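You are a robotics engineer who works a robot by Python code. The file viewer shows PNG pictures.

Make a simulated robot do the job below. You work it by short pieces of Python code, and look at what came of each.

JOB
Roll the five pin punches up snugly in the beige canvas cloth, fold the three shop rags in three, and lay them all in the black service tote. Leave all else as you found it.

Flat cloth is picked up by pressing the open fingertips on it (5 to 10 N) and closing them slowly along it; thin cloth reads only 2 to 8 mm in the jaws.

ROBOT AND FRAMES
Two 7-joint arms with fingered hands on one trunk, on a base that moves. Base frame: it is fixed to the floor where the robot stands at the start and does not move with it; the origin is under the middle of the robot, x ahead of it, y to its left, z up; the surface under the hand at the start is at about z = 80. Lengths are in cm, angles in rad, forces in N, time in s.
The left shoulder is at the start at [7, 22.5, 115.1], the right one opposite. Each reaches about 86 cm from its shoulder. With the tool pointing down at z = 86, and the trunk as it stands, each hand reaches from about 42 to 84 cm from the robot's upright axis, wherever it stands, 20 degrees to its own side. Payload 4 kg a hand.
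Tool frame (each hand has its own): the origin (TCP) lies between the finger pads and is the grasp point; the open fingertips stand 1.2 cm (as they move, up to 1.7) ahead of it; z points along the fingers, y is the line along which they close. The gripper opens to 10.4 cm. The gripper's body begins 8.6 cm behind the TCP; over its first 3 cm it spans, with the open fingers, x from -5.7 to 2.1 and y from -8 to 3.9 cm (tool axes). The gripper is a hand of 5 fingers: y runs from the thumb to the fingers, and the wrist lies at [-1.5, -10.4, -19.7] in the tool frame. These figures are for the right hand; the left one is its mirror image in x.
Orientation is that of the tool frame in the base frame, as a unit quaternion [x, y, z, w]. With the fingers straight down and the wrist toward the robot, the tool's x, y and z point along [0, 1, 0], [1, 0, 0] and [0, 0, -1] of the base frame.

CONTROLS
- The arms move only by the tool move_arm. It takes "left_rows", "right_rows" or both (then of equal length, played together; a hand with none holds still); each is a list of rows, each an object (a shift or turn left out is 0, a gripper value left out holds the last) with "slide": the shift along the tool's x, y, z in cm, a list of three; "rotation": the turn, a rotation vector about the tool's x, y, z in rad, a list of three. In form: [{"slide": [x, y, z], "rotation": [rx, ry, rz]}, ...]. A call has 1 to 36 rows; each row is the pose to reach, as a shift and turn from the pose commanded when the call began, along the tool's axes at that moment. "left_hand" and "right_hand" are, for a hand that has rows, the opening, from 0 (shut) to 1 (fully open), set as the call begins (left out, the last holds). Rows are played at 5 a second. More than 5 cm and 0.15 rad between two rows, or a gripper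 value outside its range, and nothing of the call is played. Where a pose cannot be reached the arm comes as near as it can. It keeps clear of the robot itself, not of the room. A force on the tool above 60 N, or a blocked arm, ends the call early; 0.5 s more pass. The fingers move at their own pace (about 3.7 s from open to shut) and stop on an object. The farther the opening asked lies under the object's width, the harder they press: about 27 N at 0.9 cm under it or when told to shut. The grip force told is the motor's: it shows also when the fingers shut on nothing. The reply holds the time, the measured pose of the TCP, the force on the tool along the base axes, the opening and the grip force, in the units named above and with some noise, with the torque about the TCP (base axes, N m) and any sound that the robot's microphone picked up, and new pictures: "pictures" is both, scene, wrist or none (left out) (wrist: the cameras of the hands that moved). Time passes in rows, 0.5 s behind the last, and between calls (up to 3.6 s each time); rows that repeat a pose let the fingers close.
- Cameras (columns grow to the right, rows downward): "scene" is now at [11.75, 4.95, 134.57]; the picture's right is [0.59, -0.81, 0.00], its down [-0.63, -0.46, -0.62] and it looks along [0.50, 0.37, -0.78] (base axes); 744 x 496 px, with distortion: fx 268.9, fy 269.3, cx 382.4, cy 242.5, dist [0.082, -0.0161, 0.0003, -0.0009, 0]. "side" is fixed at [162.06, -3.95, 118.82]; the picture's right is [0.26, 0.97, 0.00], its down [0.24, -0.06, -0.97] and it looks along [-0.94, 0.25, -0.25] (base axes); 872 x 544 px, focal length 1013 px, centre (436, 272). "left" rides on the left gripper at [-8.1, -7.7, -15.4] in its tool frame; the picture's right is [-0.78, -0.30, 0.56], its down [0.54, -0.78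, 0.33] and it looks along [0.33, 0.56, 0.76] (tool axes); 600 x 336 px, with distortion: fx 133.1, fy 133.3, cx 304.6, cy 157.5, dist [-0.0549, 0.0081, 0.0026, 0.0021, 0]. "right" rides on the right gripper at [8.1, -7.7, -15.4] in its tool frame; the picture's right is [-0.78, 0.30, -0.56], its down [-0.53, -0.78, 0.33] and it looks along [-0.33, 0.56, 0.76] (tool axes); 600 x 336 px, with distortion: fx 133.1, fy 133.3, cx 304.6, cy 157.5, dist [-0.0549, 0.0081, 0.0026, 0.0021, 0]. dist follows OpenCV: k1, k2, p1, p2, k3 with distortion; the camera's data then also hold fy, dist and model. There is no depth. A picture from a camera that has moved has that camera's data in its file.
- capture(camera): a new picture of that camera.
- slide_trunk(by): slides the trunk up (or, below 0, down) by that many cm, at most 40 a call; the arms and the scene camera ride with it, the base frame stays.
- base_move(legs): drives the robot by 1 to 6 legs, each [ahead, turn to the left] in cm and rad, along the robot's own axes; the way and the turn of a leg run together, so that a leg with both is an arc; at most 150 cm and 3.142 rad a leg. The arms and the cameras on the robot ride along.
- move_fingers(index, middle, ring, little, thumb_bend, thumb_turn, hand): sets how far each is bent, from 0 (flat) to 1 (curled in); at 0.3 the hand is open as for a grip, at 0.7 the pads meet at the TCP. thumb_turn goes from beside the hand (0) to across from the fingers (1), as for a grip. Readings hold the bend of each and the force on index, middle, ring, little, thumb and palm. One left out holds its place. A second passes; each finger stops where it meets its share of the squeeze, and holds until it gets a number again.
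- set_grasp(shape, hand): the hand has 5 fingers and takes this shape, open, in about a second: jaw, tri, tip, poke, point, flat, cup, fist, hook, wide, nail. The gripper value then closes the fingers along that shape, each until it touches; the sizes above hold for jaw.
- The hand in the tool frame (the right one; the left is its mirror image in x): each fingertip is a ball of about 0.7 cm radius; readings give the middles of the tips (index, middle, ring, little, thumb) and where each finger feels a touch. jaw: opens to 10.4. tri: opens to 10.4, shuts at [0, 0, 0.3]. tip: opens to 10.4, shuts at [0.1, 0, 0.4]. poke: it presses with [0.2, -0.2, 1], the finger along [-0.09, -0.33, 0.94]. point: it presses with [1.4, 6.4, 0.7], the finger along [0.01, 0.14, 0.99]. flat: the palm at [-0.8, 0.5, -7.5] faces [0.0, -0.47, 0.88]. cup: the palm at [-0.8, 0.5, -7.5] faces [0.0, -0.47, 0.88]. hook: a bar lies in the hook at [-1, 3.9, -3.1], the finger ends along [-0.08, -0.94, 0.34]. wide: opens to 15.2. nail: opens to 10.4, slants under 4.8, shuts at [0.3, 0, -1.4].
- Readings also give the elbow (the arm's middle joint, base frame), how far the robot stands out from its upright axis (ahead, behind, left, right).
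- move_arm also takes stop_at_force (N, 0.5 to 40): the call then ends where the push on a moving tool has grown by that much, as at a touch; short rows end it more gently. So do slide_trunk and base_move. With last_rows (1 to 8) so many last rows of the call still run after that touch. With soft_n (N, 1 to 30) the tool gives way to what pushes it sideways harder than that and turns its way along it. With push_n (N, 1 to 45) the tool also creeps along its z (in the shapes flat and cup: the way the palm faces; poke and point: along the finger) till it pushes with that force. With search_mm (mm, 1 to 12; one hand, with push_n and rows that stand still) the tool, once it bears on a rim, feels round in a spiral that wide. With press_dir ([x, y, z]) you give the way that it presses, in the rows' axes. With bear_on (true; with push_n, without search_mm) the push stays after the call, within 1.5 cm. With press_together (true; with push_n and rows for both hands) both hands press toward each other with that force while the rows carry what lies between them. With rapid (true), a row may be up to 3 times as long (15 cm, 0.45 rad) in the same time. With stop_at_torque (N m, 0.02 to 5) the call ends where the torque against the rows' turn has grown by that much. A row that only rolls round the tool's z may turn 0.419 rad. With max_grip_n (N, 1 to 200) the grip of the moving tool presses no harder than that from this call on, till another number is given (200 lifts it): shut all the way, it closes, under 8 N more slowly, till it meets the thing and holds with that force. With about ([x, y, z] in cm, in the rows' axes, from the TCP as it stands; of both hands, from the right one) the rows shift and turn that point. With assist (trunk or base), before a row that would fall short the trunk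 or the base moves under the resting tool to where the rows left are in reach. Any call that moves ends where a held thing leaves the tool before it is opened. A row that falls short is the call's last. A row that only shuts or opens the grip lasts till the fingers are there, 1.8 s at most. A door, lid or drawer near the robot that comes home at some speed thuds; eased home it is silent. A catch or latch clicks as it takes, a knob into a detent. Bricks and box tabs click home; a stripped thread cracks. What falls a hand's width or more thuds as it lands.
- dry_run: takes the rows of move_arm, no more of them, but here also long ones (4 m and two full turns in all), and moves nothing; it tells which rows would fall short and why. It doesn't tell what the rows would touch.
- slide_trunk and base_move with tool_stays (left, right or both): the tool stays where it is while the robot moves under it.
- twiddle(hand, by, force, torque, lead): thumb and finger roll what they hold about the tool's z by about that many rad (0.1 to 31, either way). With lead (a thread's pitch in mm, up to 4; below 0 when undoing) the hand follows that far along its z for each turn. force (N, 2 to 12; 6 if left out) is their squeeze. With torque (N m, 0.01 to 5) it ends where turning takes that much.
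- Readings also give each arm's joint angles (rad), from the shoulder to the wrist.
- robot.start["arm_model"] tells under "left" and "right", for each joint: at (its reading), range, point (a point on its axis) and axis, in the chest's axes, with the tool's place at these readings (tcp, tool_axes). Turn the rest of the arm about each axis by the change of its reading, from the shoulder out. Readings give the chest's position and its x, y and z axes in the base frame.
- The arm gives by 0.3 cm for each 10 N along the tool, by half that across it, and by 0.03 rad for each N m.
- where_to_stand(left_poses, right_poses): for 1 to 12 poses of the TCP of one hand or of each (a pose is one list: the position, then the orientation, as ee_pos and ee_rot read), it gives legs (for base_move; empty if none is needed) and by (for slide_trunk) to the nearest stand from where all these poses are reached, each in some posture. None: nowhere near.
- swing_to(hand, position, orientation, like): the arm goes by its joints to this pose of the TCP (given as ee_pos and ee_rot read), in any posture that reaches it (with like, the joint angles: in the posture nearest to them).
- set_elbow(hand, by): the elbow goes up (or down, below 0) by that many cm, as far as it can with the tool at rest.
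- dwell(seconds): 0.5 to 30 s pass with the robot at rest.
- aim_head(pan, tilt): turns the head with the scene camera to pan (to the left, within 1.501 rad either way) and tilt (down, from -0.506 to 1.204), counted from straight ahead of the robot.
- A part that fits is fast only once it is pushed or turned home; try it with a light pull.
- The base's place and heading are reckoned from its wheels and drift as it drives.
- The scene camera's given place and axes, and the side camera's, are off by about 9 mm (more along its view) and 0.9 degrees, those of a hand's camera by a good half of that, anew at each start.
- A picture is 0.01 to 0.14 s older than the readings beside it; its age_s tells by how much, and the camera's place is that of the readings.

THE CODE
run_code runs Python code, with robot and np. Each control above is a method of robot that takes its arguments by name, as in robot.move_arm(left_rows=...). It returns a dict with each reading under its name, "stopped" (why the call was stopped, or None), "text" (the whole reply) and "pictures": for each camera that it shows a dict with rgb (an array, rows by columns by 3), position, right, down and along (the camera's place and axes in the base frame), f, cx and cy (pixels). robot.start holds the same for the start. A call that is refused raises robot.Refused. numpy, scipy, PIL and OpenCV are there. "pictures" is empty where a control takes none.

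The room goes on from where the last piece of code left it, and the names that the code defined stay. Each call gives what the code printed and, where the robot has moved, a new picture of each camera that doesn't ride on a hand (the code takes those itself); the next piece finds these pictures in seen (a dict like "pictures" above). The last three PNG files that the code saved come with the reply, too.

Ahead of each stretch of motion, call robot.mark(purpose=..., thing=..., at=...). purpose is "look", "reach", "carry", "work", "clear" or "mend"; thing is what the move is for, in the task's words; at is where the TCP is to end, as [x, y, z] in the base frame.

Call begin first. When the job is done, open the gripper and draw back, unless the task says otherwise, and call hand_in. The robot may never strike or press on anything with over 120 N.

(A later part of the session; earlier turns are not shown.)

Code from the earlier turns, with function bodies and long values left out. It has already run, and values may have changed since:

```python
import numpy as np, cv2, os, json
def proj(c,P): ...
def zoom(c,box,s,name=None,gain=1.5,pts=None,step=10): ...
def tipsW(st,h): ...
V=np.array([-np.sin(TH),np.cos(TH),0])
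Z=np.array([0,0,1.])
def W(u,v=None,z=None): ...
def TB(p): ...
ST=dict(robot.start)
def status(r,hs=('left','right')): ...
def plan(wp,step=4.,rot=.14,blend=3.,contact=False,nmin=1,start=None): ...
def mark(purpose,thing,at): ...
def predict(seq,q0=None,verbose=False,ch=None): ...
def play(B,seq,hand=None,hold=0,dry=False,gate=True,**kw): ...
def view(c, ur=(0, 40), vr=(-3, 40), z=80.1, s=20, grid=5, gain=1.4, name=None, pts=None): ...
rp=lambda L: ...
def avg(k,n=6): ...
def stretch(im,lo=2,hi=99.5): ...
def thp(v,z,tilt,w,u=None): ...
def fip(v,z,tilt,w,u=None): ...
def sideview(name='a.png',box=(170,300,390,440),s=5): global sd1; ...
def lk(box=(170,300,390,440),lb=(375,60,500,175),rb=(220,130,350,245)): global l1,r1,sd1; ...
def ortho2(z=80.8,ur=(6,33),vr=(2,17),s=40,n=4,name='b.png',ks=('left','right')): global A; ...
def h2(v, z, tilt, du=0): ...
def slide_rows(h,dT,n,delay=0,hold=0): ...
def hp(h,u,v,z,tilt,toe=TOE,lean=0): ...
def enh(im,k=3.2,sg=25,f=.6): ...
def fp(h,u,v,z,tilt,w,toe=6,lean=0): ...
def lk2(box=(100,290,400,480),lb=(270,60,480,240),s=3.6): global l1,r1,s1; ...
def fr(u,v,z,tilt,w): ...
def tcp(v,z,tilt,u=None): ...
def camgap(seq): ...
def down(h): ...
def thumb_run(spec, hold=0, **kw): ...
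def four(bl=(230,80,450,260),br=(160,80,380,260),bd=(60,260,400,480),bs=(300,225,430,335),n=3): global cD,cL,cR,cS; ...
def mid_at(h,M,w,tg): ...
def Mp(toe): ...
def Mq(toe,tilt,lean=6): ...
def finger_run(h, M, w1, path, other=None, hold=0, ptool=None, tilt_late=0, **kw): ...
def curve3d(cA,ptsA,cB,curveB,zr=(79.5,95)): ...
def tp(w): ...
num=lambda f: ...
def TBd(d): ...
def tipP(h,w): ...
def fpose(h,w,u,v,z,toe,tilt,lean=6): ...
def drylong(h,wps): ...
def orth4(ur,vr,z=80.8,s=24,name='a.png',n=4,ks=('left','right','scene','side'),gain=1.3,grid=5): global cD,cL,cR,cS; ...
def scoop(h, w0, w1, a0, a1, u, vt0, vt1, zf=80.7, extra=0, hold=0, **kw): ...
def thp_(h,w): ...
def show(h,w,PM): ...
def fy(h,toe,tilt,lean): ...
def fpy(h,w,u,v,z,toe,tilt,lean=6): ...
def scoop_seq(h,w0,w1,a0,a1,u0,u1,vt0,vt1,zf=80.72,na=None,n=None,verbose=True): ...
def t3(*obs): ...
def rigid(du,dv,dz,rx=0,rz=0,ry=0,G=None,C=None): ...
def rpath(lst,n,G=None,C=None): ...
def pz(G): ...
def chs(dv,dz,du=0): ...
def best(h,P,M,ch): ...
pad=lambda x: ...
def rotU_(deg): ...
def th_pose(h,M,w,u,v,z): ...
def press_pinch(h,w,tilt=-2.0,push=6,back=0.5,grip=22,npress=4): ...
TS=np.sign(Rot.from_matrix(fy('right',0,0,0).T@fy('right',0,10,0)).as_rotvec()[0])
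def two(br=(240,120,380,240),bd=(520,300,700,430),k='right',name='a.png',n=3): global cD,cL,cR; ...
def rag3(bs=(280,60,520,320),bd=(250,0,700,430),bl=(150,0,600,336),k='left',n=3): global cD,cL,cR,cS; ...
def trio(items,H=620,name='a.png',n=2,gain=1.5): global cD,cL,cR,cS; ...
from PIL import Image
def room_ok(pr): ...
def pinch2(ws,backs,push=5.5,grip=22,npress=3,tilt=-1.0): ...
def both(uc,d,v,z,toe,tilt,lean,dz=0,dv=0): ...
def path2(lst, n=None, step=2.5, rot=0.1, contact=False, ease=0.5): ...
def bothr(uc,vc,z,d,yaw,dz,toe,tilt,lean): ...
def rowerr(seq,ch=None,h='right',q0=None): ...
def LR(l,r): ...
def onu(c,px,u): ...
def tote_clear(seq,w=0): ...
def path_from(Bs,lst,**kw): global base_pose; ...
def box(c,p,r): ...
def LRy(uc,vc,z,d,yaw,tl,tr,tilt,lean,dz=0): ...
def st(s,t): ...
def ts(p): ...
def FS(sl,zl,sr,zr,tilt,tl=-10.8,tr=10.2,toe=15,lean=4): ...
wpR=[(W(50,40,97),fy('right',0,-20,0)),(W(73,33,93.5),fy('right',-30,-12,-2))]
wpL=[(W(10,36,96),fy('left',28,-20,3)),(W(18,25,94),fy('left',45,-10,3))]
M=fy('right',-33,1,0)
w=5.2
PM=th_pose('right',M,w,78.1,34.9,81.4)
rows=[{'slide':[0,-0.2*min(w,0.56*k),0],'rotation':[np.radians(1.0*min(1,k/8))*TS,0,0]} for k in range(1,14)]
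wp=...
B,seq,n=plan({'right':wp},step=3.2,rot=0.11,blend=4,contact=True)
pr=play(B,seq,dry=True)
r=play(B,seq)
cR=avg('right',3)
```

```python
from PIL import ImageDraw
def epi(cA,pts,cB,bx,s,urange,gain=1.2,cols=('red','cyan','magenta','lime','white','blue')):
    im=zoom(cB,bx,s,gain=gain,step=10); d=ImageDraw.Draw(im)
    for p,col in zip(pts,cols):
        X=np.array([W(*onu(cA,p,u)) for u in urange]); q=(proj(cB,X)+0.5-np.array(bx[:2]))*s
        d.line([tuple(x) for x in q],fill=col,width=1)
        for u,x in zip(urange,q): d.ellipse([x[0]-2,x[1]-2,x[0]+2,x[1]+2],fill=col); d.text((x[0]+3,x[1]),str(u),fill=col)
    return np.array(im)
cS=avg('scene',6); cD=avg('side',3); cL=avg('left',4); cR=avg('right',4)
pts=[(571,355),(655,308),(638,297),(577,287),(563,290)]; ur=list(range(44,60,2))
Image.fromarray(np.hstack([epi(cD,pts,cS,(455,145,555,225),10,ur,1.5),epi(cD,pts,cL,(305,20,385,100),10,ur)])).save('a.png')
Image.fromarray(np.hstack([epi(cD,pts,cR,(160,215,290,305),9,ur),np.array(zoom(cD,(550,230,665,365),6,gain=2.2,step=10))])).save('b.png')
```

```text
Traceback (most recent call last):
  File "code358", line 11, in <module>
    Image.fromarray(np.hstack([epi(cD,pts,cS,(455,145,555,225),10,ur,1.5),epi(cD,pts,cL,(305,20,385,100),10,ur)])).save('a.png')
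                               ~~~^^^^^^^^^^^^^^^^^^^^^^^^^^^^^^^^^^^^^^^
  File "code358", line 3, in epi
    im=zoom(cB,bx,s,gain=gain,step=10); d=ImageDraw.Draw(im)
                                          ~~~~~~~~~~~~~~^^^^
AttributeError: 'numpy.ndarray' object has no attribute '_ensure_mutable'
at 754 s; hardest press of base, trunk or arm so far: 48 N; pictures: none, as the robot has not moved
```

```python
def epi(cA,pts,cB,bx,s,urange,gain=1.2,cols=('red','cyan','magenta','lime','white','blue')):
    im=Image.fromarray(np.array(zoom(cB,bx,s,gain=gain,step=10))); d=ImageDraw.Draw(im)
    for p,col in zip(pts,cols):
        X=np.array([W(*onu(cA,p,u)) for u in urange]); q=(proj(cB,X)+0.5-np.array(bx[:2]))*s
        d.line([tuple(x) for x in q],fill=col,width=1)
        for u,x in zip(urange,q): d.ellipse([x[0]-2,x[1]-2,x[0]+2,x[1]+2],fill=col); d.text((x[0]+3,x[1]),str(u),fill=col)
    return np.array(im)
Image.fromarray(np.hstack([epi(cD,pts,cS,(455,145,555,225),10,ur,1.5),epi(cD,pts,cL,(305,20,385,100),10,ur)])).save('a.png')
Image.fromarray(np.hstack([epi(cD,pts,cR,(160,215,290,305),9,ur),np.array(zoom(cD,(550,230,665,365),6,gain=2.2,step=10))])).save('b.png')
```

```text
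at 754 s; hardest press of base, trunk or arm so far: 48 N; pictures: a.png, b.png
```

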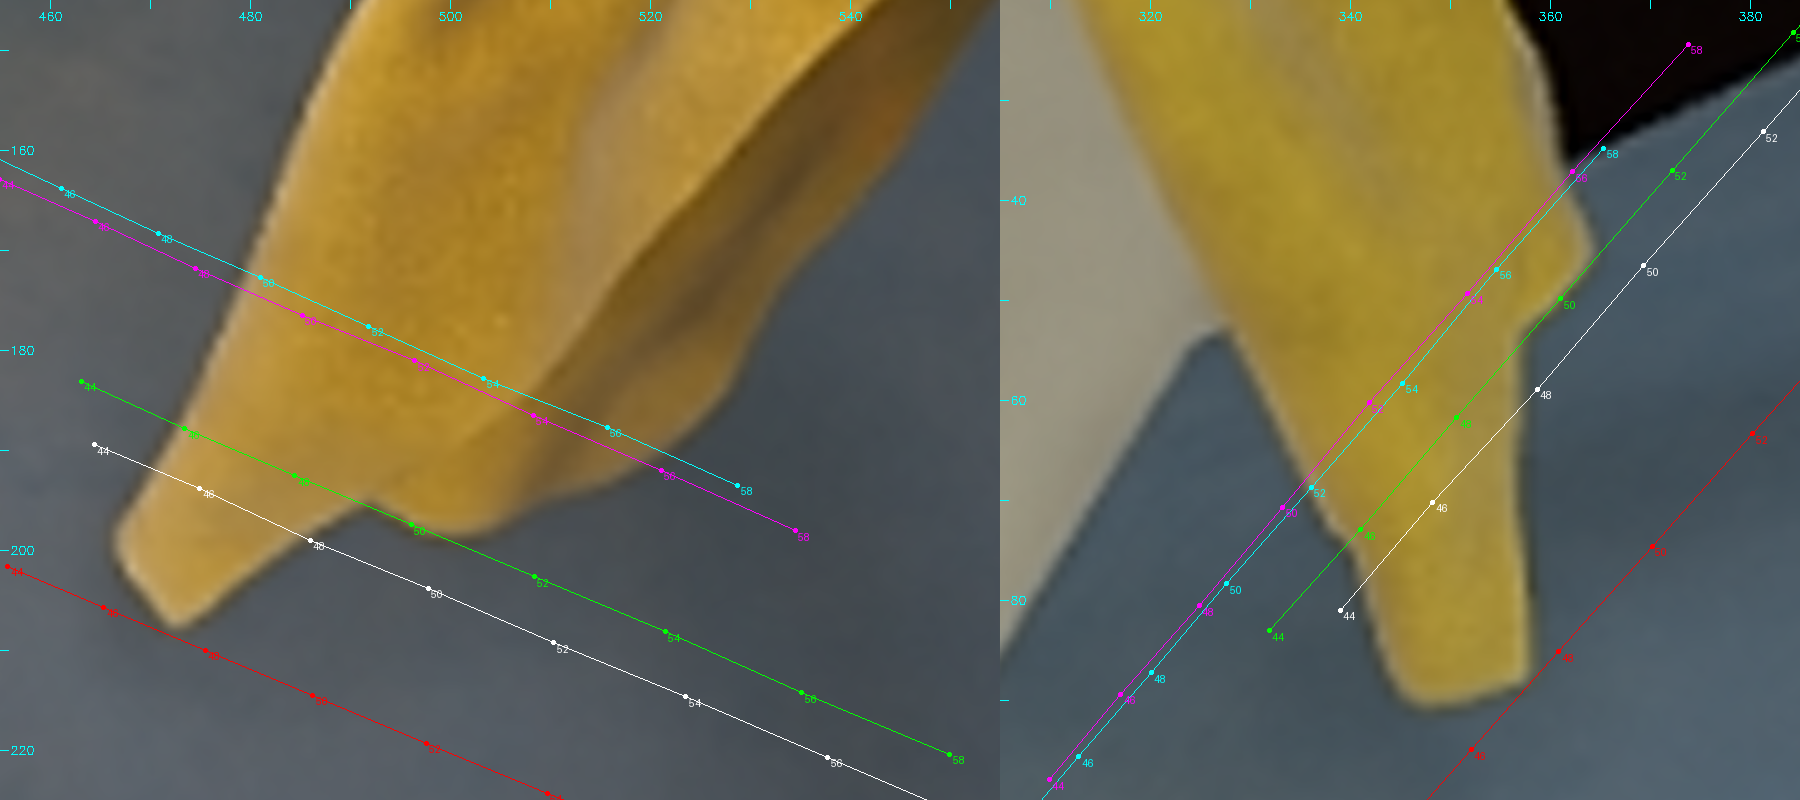

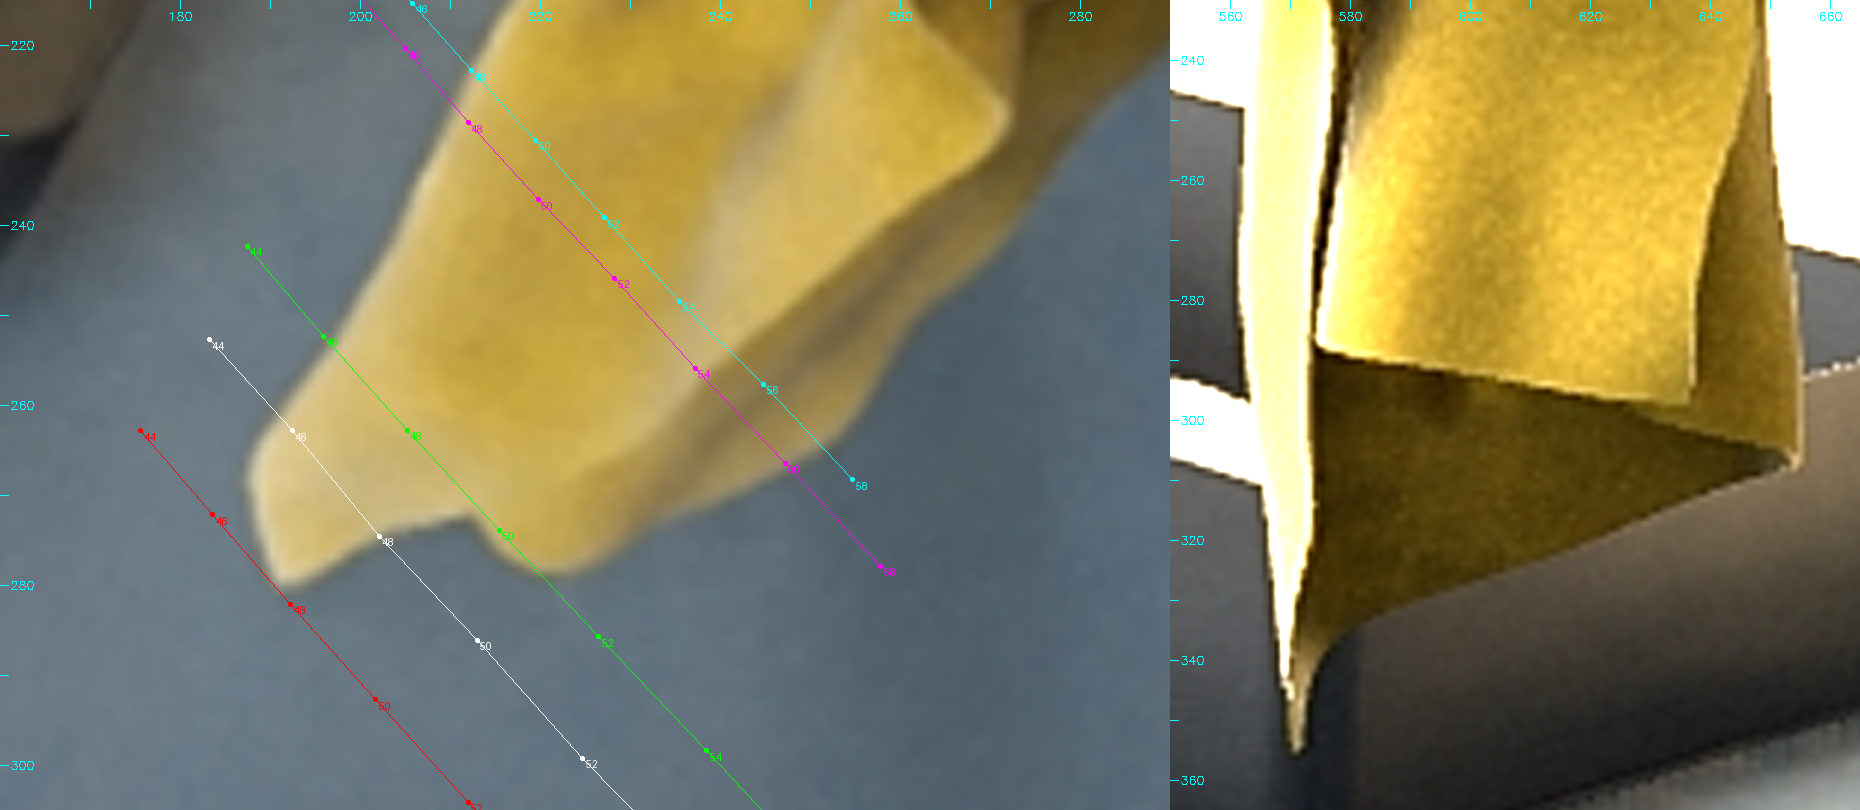

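```python
for p,u in (((571,355),47.4),((578,335),45.3),((655,308),53),((576,287),50.5),((637,297),55.7)): print(np.round(onu(cD,p,u),1))
l=[(W(46,27.5,116.5),fy('right',-10,-42,0)),(W(43.5,28.3,113.3),fy('right',-10,-42,0)),(W(46.5,32.5,107.5),fy('right',-13,-38,0)),(W(51.5,39,98.5),fy('right',-17,-30,0)),(W(56.5,45.5,89.5),fy('right',-22,-22,0))]
B,seq,n=plan({'right':l},step=2.2,rot=0.1,blend=2); pr=play(B,seq,dry=True); print(n,np.round(pr['right']['Q'][::4],2))
```

```text
[47.4 28.5 86.9]
[45.3 31.6 87.8]
[53.  33.7 92. ]
[50.5 25.6 94.8]
[55.7 27.8 94.7]
 pred right n 21 err 0.0 margin 0.03 q [ 0.55  0.48 -0.46  1.32 -0.09 -0.87  0.86] elbow end [ 58.  -1. 103.] min [ 58.  -8. 102.] max [ 66.  -1. 106.]
 dry: None | every row is in reach
21 [[ 0.4   0.78 -0.15  2.46  0.16 -1.46  0.75]
 [ 0.37  0.62 -0.42  2.44 -0.17 -1.42  0.79]
 [ 0.32  0.61 -0.42  2.22 -0.2  -1.26  0.86]
 [ 0.35  0.59 -0.42  1.95 -0.16 -1.12  0.88]
 [ 0.44  0.54 -0.44  1.63 -0.12 -0.99  0.88]
 [ 0.55  0.48 -0.46  1.32 -0.09 -0.87  0.86]]
at 754 s; hardest press of base, trunk or arm so far: 48 N; pictures: scene, side
```

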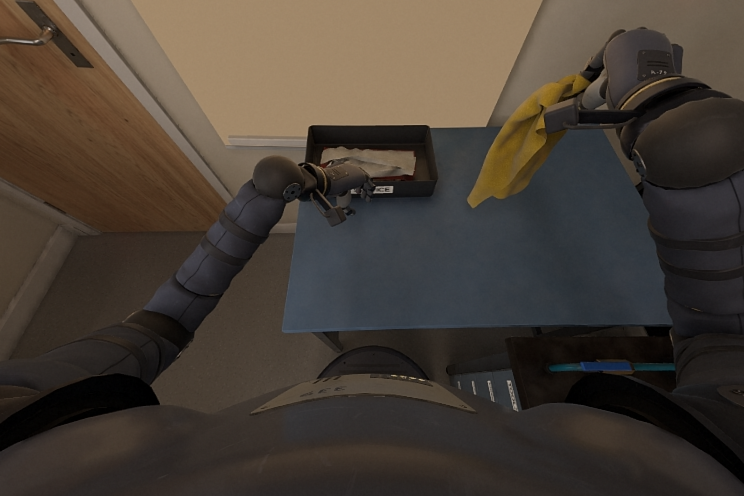

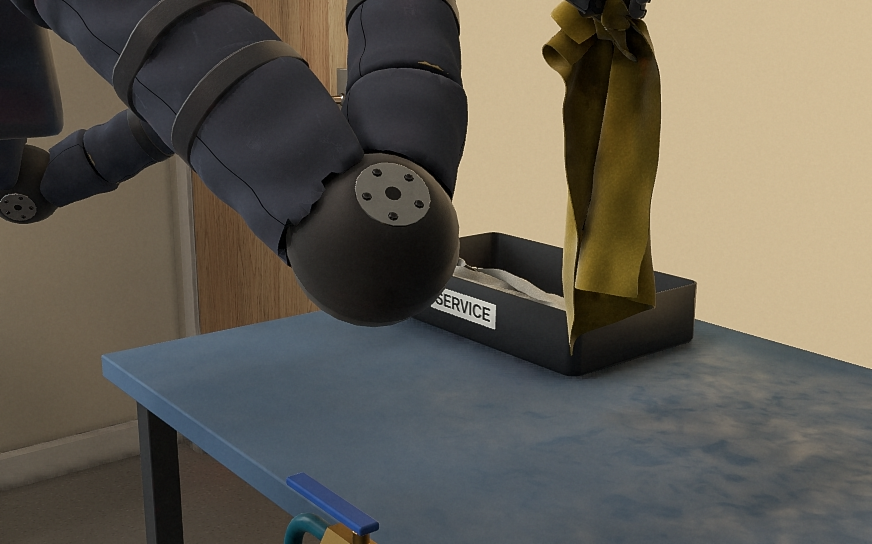

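```python
l=[(W(48.3,27.3,116),fy('right',-10,-42,0)),(W(46.5,28.2,112.8),fy('right',-10,-42,0)),(W(50,32.5,107.5),fy('right',-13,-38,0)),(W(55.8,39,98.5),fy('right',-18,-30,0)),(W(61.8,45.8,89.5),fy('right',-25,-22,0))]
B,seq,n=plan({'right':l},step=2.2,rot=0.1,blend=2); print(n)
mark('work','yellow shop rag',l[-1][0]); r=play(B,seq)
orth4((28,72),(14,52),z=80.8,s=19,name='a.png',n=4,gain=1.3)
trio([('side',(480,280,872,480)),('scene',(420,150,550,260))],H=600,name='b.png',n=4,gain=1.5)
```

```text
20
right T [61.73 45.95 89.44] w 0.0 gf 18.0 F [-2.7, -1.4, 2.0] ff [0.0, 0.0, 0.0, 0.0, 0.0, 0.0] el [ 58.  -1. 103.] q [ 0.55  0.49 -0.36  1.23 -0.07 -0.81  0.8 ]
  | right joints allow a turn about the tool's z of: [1.571, -0.698] / hardest press of base, trunk or arm so far: 48 N / stops so far: 1
(600, 1885, 3)
at 759 s; hardest press of base, trunk or arm so far: 48 N; pictures: scene, side, a.png, b.png
```

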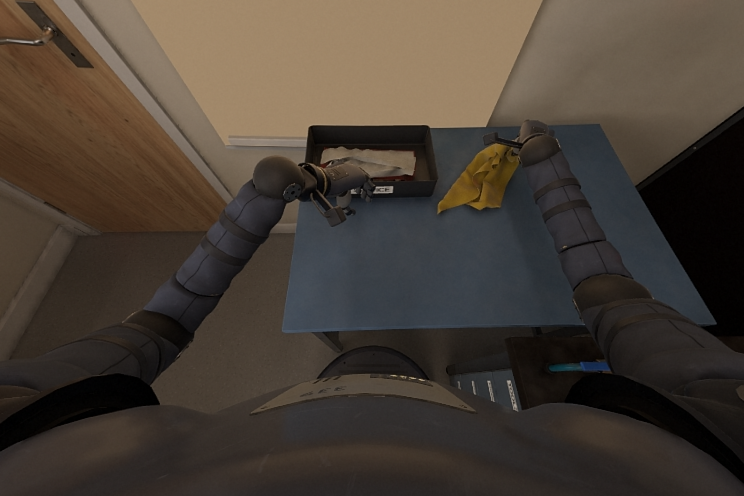

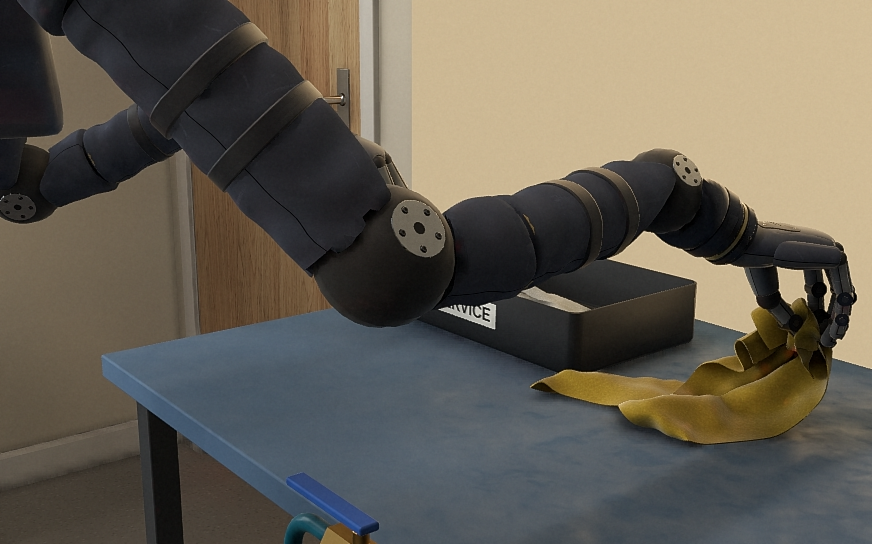

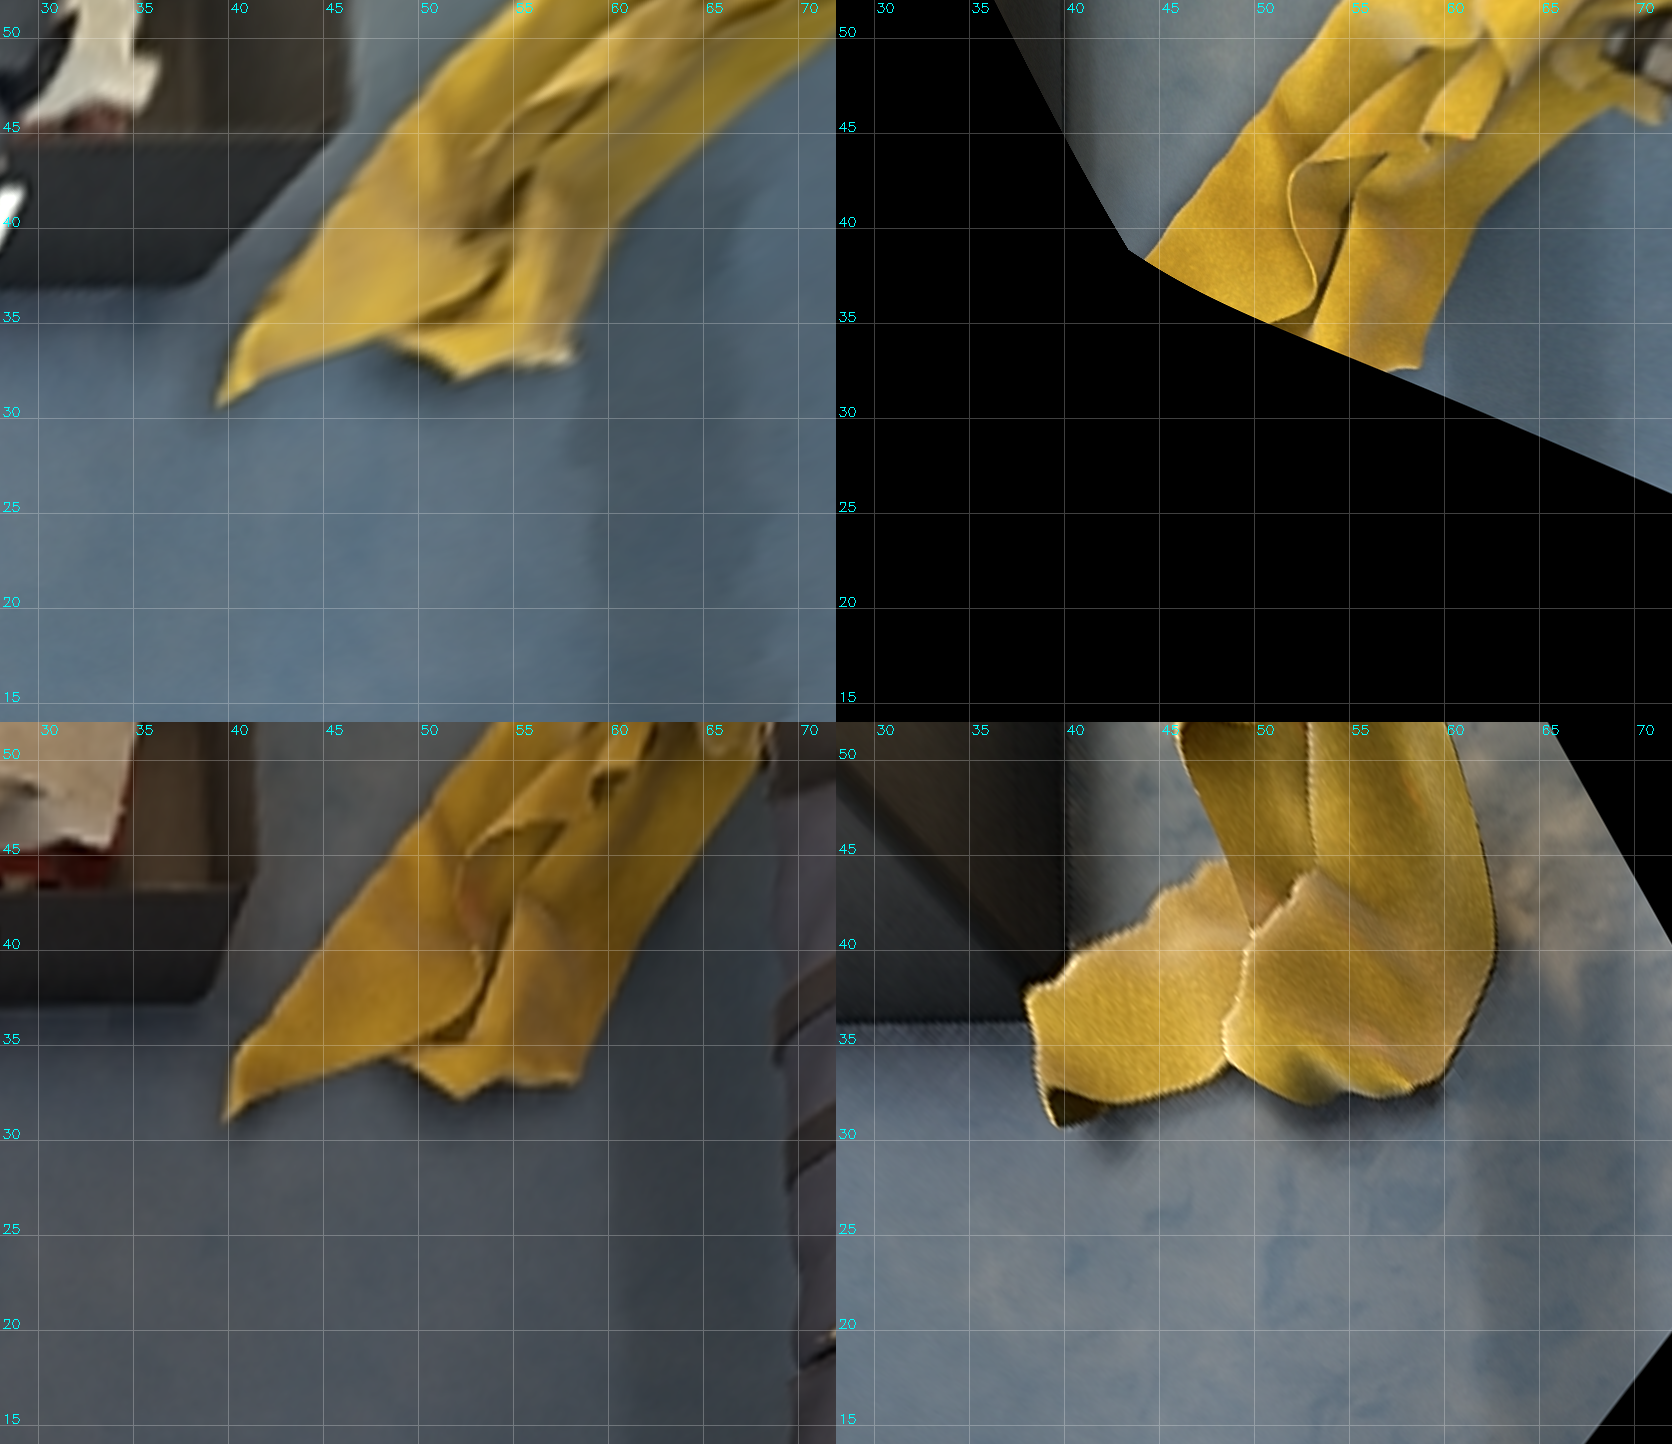

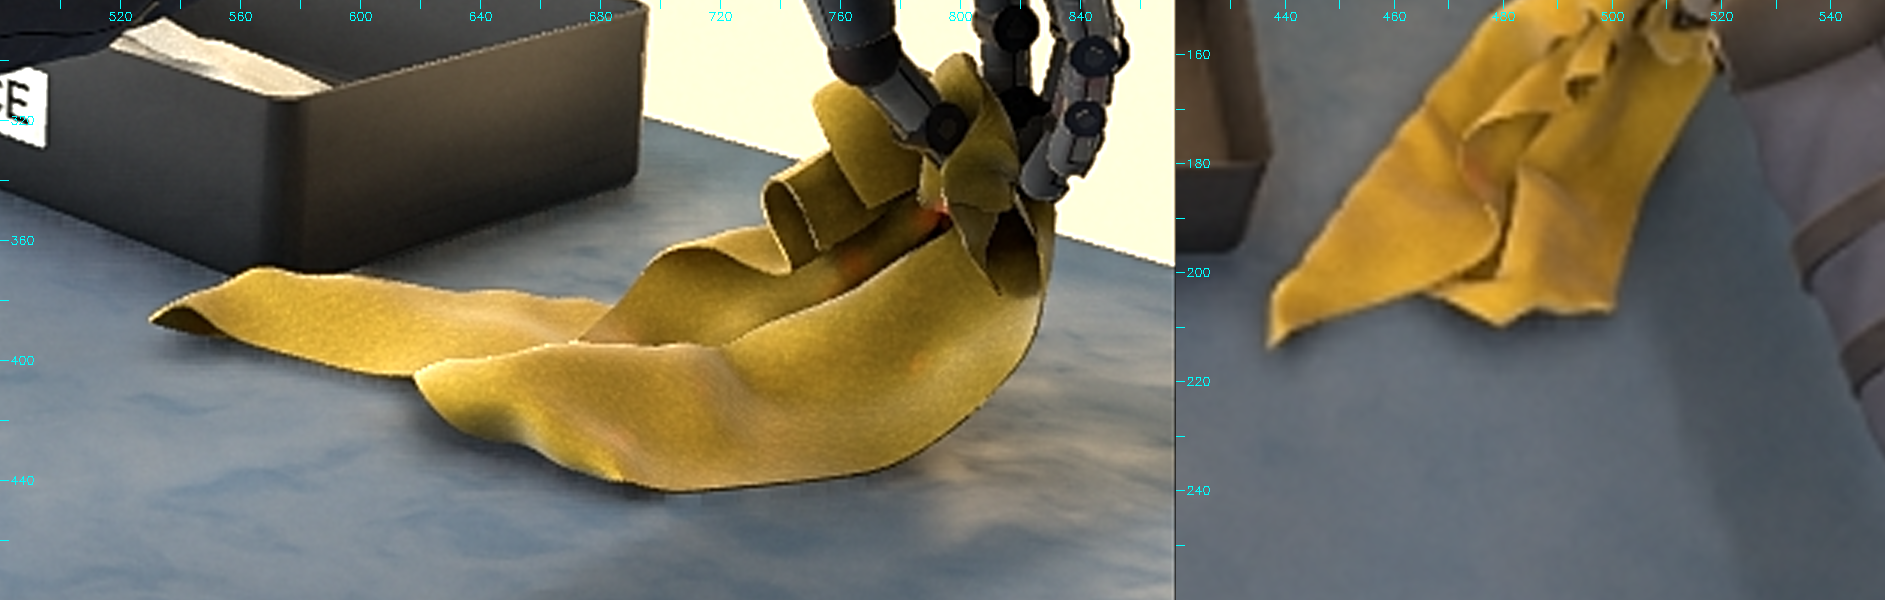

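```python
print('tip',t3((cD,(530,386.5)),(cS,(437.3,213.5))))
for toe,lean in ((50,0),(50,-5),(62,0),(62,-4),(72,0),(72,-4)):
    M=fy('left',toe,0.5,lean); w=4.0
    PM=th_pose('left',M,w,40.4,31.8,81.0)
    B,seq,n=plan({'left':[(PM[0]+Z*6-V*3,M),PM]},step=3,rot=0.1,blend=2)
    pr=predict(seq); print(toe,lean,tote_clear(seq,w),tote_clear({'left':[(PM[0]-M[:,1]*1.0,M)]},0),pr['left']['q'].round(2),round(pr['left']['err'],2),pr['left']['E'][-1].round(0))
    show('left',w,PM)
```

```text
tip [39.7 30.8 81. ]
50 0 {'left': (np.float64(1.2), 12, np.int64(7), array([41.5, 38.7, 88.5]))} {'left': (np.float64(0.5), 0, np.int64(7), array([40.7, 38.1, 88.6]))} [ 0.89 -0.37 -1.    0.53  0.6  -0.73 -0.05] 0.0 [ 12.   7. 109.]
left TCP [42.5 33.6 81.3] mid [43.9 36.2 80.8] idx [45.  34.9 80.8] ring [42.8 37.5 81.2] th [40.4 31.8 81. ] cam [41.9 22.5 96.7] wr [ 33.7  28.2 101.1]
50 -5 {'left': (np.float64(1.7), 12, np.int64(7), array([41.9, 38.2, 88.9]))} {'left': (np.float64(1.0), 0, np.int64(3), array([39.9, 36.7, 82.8]))} [ 0.87 -0.37 -1.05  0.57  0.48 -0.75  0.04] 0.0 [ 12.   7. 109.]
left TCP [42.5 33.6 81.3] mid [43.9 36.2 80.9] idx [45.  34.9 80.8] ring [42.9 37.5 81.5] th [40.4 31.8 81. ] cam [42.8 21.5 96. ] wr [ 34.9  26.8 101.1]
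62 0 {'left': (np.float64(1.8), 12, np.int64(18), array([40.9, 37. , 90.3]))} {'left': (np.float64(1.6), 0, np.int64(18), array([40. , 36.6, 90.3]))} [ 1.04 -0.37 -1.46  0.39  1.32 -0.63 -0.38] 0.0 [ 12.   9. 112.]
left TCP [42.9 33.1 81.3] mid [44.8 35.4 80.8] idx [45.5 33.8 80.8] ring [44.  36.9 81.2] th [40.4 31.8 81. ] cam [40.  22.4 96.7] wr [ 33.1  29.6 101.1]
62 -4 {'left': (np.float64(2.3), 12, np.int64(18), array([41.2, 36.4, 90.5]))} {'left': (np.float64(1.8), 0, np.int64(3), array([41. , 36.7, 82.8]))} [ 0.92 -0.37 -1.07  0.5   0.78 -0.72 -0.33] 0.0 [ 12.   8. 110.]
left TCP [42.9 33.1 81.3] mid [44.8 35.4 80.9] idx [45.5 33.9 80.8] ring [44.  36.8 81.4] th [40.4 31.8 81. ] cam [40.5 21.5 96.1] wr [ 33.8  28.4 101.1]
72 0 {'left': (np.float64(2.4), 12, np.int64(18), array([41.8, 36.9, 90.3]))} {'left': (np.float64(1.9), 0, np.int64(18), array([40.8, 36.6, 90.3]))} [ 1.08 -0.37 -1.57  0.36  1.64 -0.65 -0.69] 0.52 [ 12.  10. 113.]
left TCP [43.  32.7 81.3] mid [45.3 34.6 80.8] idx [45.8 32.9 80.8] ring [44.8 36.2 81.2] th [40.4 31.8 81. ] cam [38.4 22.6 96.7] wr [ 32.9  30.9 101.1]
72 -4 {'left': (np.float64(2.8), 12, np.int64(18), array([42. , 36.2, 90.5]))} {'left': (np.float64(2.4), 0, np.int64(18), array([41. , 35.9, 90.6]))} [ 1.07 -0.36 -1.57  0.42  1.49 -0.62 -0.59] 0.14 [ 12.  10. 112.]
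left TCP [43.1 32.6 81.3] mid [45.3 34.6 80.9] idx [45.8 32.9 80.8] ring [44.8 36.1 81.4] th [40.4 31.8 81. ] cam [38.7 21.6 96.1] wr [ 33.3  29.6 101.1]
at 759 s; hardest press of base, trunk or arm so far: 48 N; pictures: none, as the robot has not moved
```

```python
M=fy('left',57,0.3,-4); w=4.0
PM=th_pose('left',M,w,40.45,31.8,81.6)
B,seq,n=plan({'left':[(W(32,27,92),fy('left',53,-4,-2)),(PM[0]+Z*4.5-V*1.2,M),PM]},step=2.6,rot=0.1,blend=2.5)
print(n,tote_clear(seq,w)); pr=play(B,seq,dry=True)
mark('reach','yellow shop rag',PM[0]); r=play(B,seq,{'left':w/10.4})
print([TB(p).round(2) for p in tipsW(ST,'left')])
cD=avg('side',2); cL=avg('left',2); cS=avg('scene',2)
P=W(42.5,33.3,81)
trio([('side',box(cD,P,60)),('left',box(cL,P,45)),('scene',box(cS,P,30))],H=620,gain=1.3)
```

```text
14 {'left': (np.float64(1.9), 9, np.int64(3), array([40. , 35.8, 89.4]))}
 pred left n 14 err 0.0 margin 0.03 q [ 0.87 -0.37 -0.96  0.57  0.57 -0.76 -0.2 ] elbow end [ 12.   7. 108.] min [-12.  -3.  99.] max [ 12.   7. 108.]
 dry: None | every row is in reach
left T [42.83 33.33 81.9 ] w 3.92 gf 0.0 F [-1.1, -1.5, 1.8] ff [0.0, 0.1, 0.0, 0.0, 0.1, 0.1] el [ 11.   9. 111.] q [ 1.02 -0.32 -1.45  0.57  0.98 -0.65 -0.02]
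  | left joints allow a turn about the tool's z of: [0.0, -0.175] / hardest press of base, trunk or arm so far: 48 N / stops so far: 1
[array([45.44, 34.32, 81.48]), array([44.48, 35.76, 81.49]), array([43.55, 37.16, 82.08]), array([42.98, 38.42, 83.42]), array([40.44, 31.83, 81.6 ])]
(620, 1860, 3)
at 763 s; hardest press of base, trunk or arm so far: 48 N; pictures: scene, side, a.png
```

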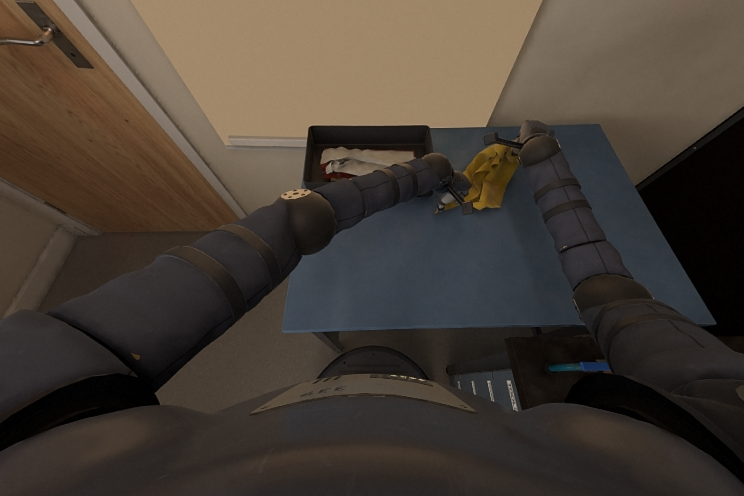

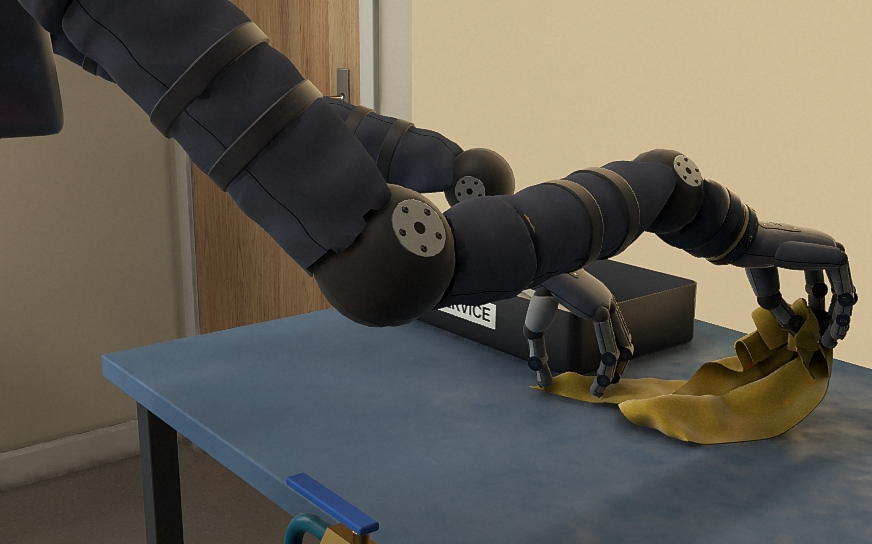

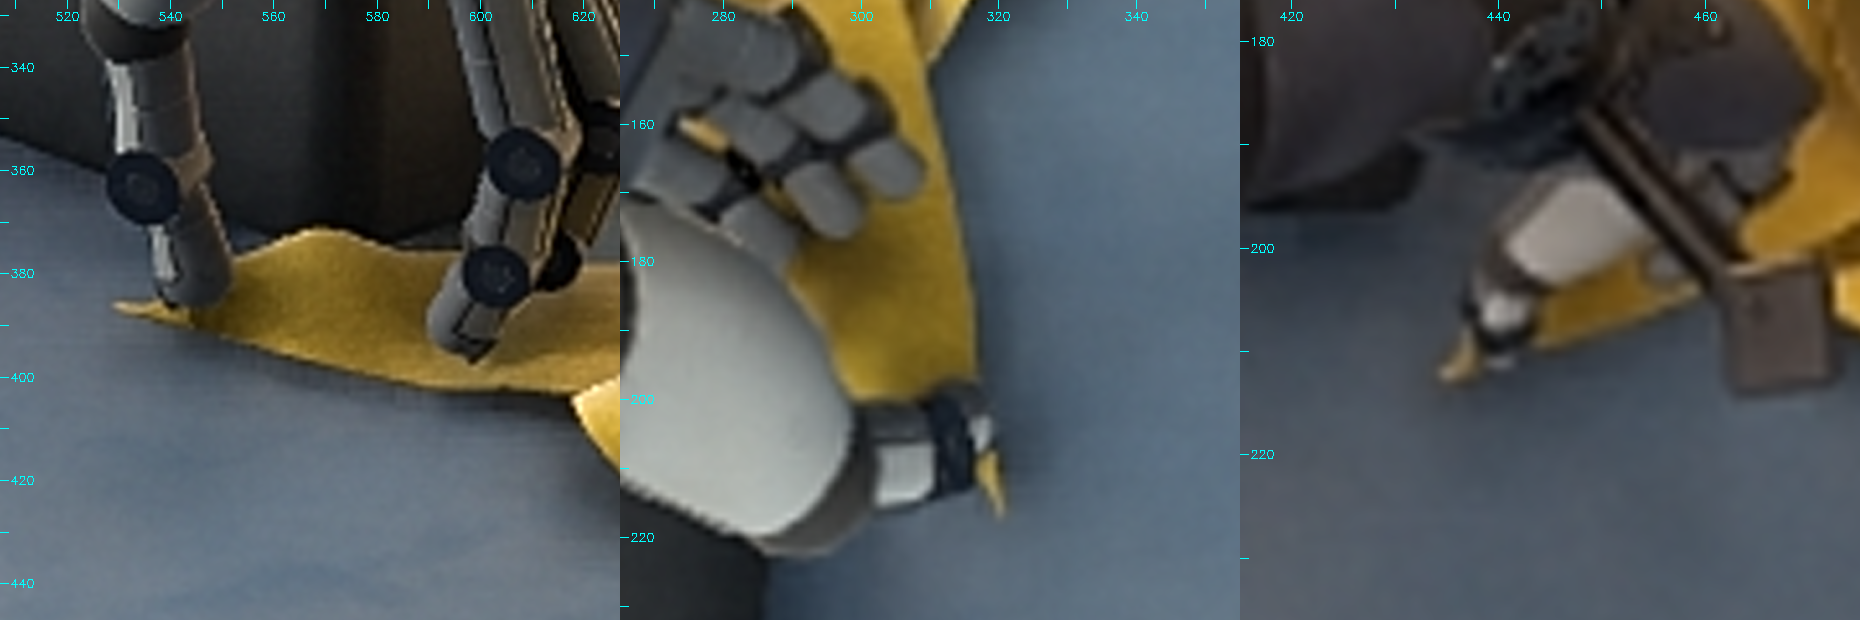

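```python
rows=[{'slide':[0.12,0,0.35],'rotation':[0,0,0]},{'slide':[0.2,0,0.65],'rotation':[0,0,0]}]+[{'slide':[0.2,0,0.72],'rotation':[0,0,0]}]*2
r=robot.move_arm(left_rows=rows,push_n=8); status(r,('left',)); print([TB(p).round(2) for p in tipsW(ST,'left')])
rows=[{'slide':[0,-0.12*min(4,0.56*k),0],'rotation':[0,0,0]} for k in range(1,12)]
r=robot.move_arm(left_rows=rows,left_hand=0.0,push_n=8,max_grip_n=18); status(r,('left',)); print([TB(p).round(2) for p in tipsW(ST,'left')])
cD=avg('side',2); cL=avg('left',2); cS=avg('scene',2)
trio([('side',box(cD,P,60)),('left',box(cL,P,45)),('scene',box(cS,P,30))],H=620,gain=1.3)
```

```text
left T [42.74 33.42 81.51] w 3.92 gf 0.0 F [-0.3, -0.4, 2.9] ff [0.1, 0.0, 0.0, 0.1, 0.1, 0.1] el [ 11.  10. 112.] q [ 1.07 -0.32 -1.63  0.54  1.15 -0.58  0.01]
  | left hand out of reach, approached as far as the arm can: row 1 (row 1: the arm would meet the robot's body; short by 0.1 cm and 0.0 rad) / left joints allow a turn about the tool's z of: [0.0, 0.0] / hardest press of base, trunk or arm so far: 48 N / stops so far: 1
[array([45.35, 34.41, 81.09]), array([44.38, 35.85, 81.1 ]), array([43.46, 37.25, 81.69]), array([42.89, 38.51, 83.03]), array([40.35, 31.92, 81.21])]
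left T [42.45 33.23 81.28] w 0.0 gf 17.6 F [1.4, 1.7, 8.1] ff [0.0, 0.1, 0.0, 0.0, 0.0, 0.1] el [ 11.  10. 113.] q [ 1.09 -0.31 -1.7   0.58  1.18 -0.56  0.05]
  | left joints allow a turn about the tool's z of: [0.0, 0.0] / hardest press of base, trunk or arm so far: 48 N / stops so far: 1
[array([43.16, 32.88, 80.79]), array([42.11, 34.35, 80.99]), array([40.88, 35.56, 81.49]), array([40.26, 36.86, 82.74]), array([41.63, 32.73, 80.96])]
(620, 1860, 3)
at 768 s; hardest press of base, trunk or arm so far: 48 N; pictures: scene, side, a.png
```

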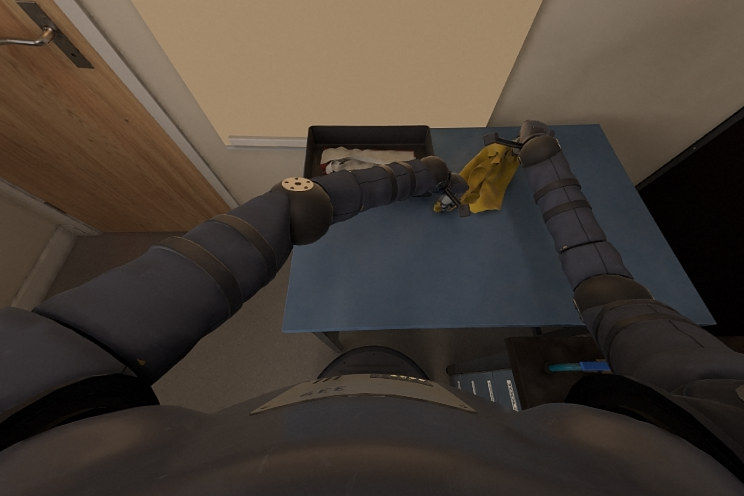

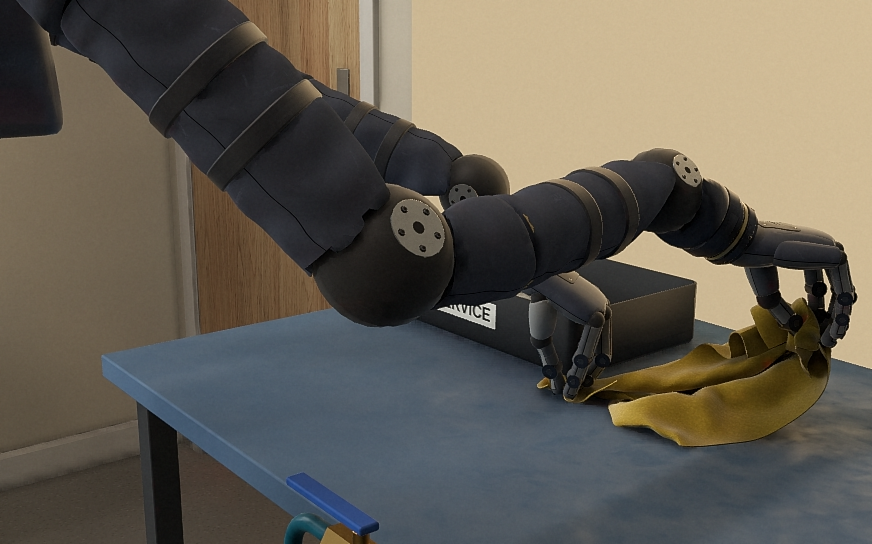

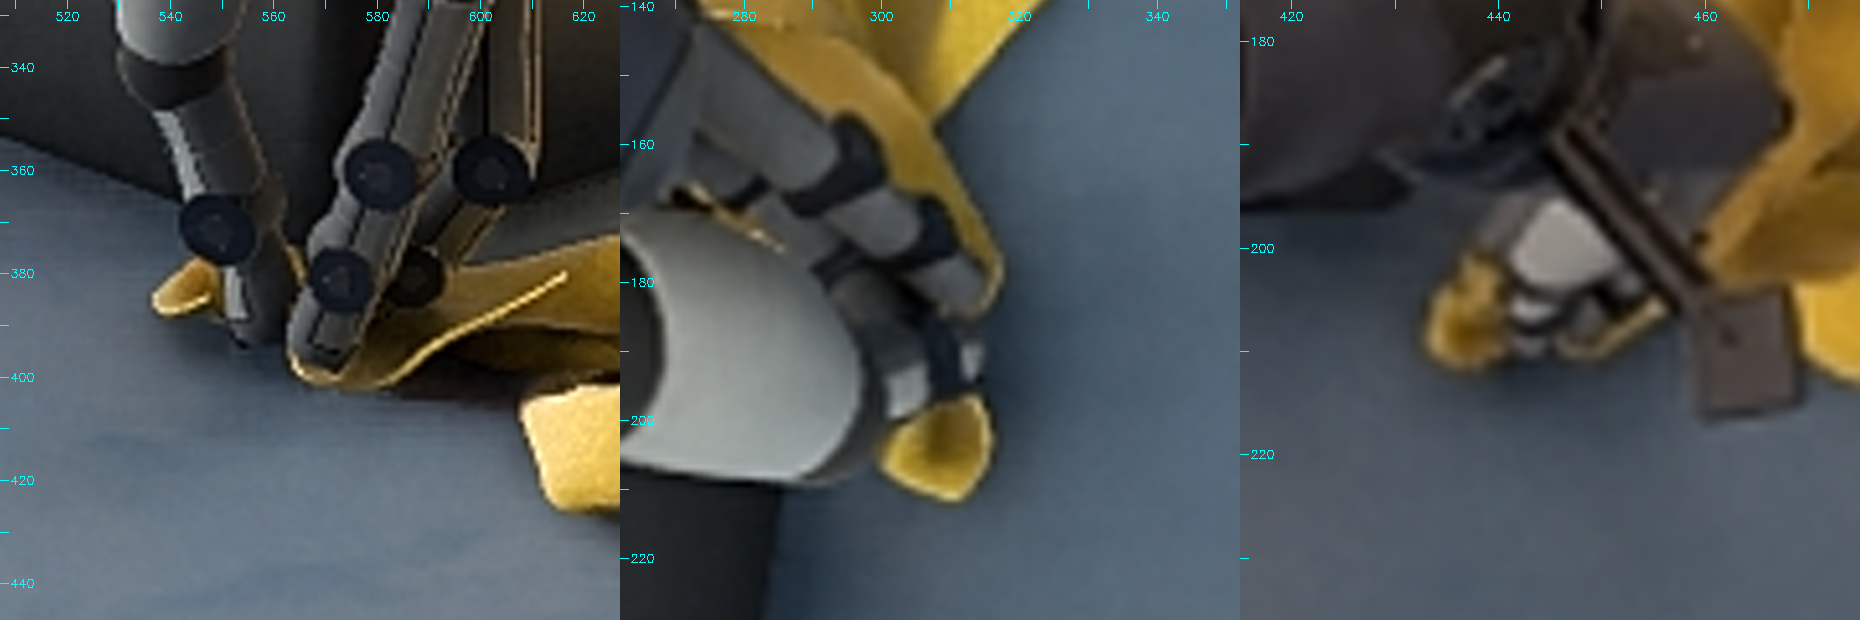

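```python
l=[(W(42.4,32.6,83),fy('left',57,-1,-4)),(W(41.5,29.5,86.5),fy('left',54,-6,-2))]
B,seq,n=plan({'left':l},step=1.3,rot=0.1,blend=1.5,contact=True); print(n,tote_clear(seq,0))
mark('work','yellow shop rag',l[-1][0]); r=play(B,seq)
cD=avg('side',2); cL=avg('left',2); cS=avg('scene',2)
P=W(44,31,84)
trio([('side',box(cD,P,90)),('left',box(cL,P,55)),('scene',box(cS,P,40))],H=620,gain=1.3)
```

```text
7 {'left': (np.float64(1.6), 1, np.int64(3), array([40.9, 36.6, 84.3]))}
left T [41.42 29.5  86.46] w 0.0 gf 17.9 F [0.4, 0.6, 1.5] ff [0.0, 0.1, 0.0, 0.0, 0.1, 0.0] el [  3.  13. 112.] q [ 1.1  -0.05 -1.61  1.14  0.75 -0.71  0.53]
  | left joints allow a turn about the tool's z of: [0.349, -0.873] / hardest press of base, trunk or arm so far: 48 N / stops so far: 1
(620, 1860, 3)
at 770 s; hardest press of base, trunk or arm so far: 48 N; pictures: scene, side, a.png
```

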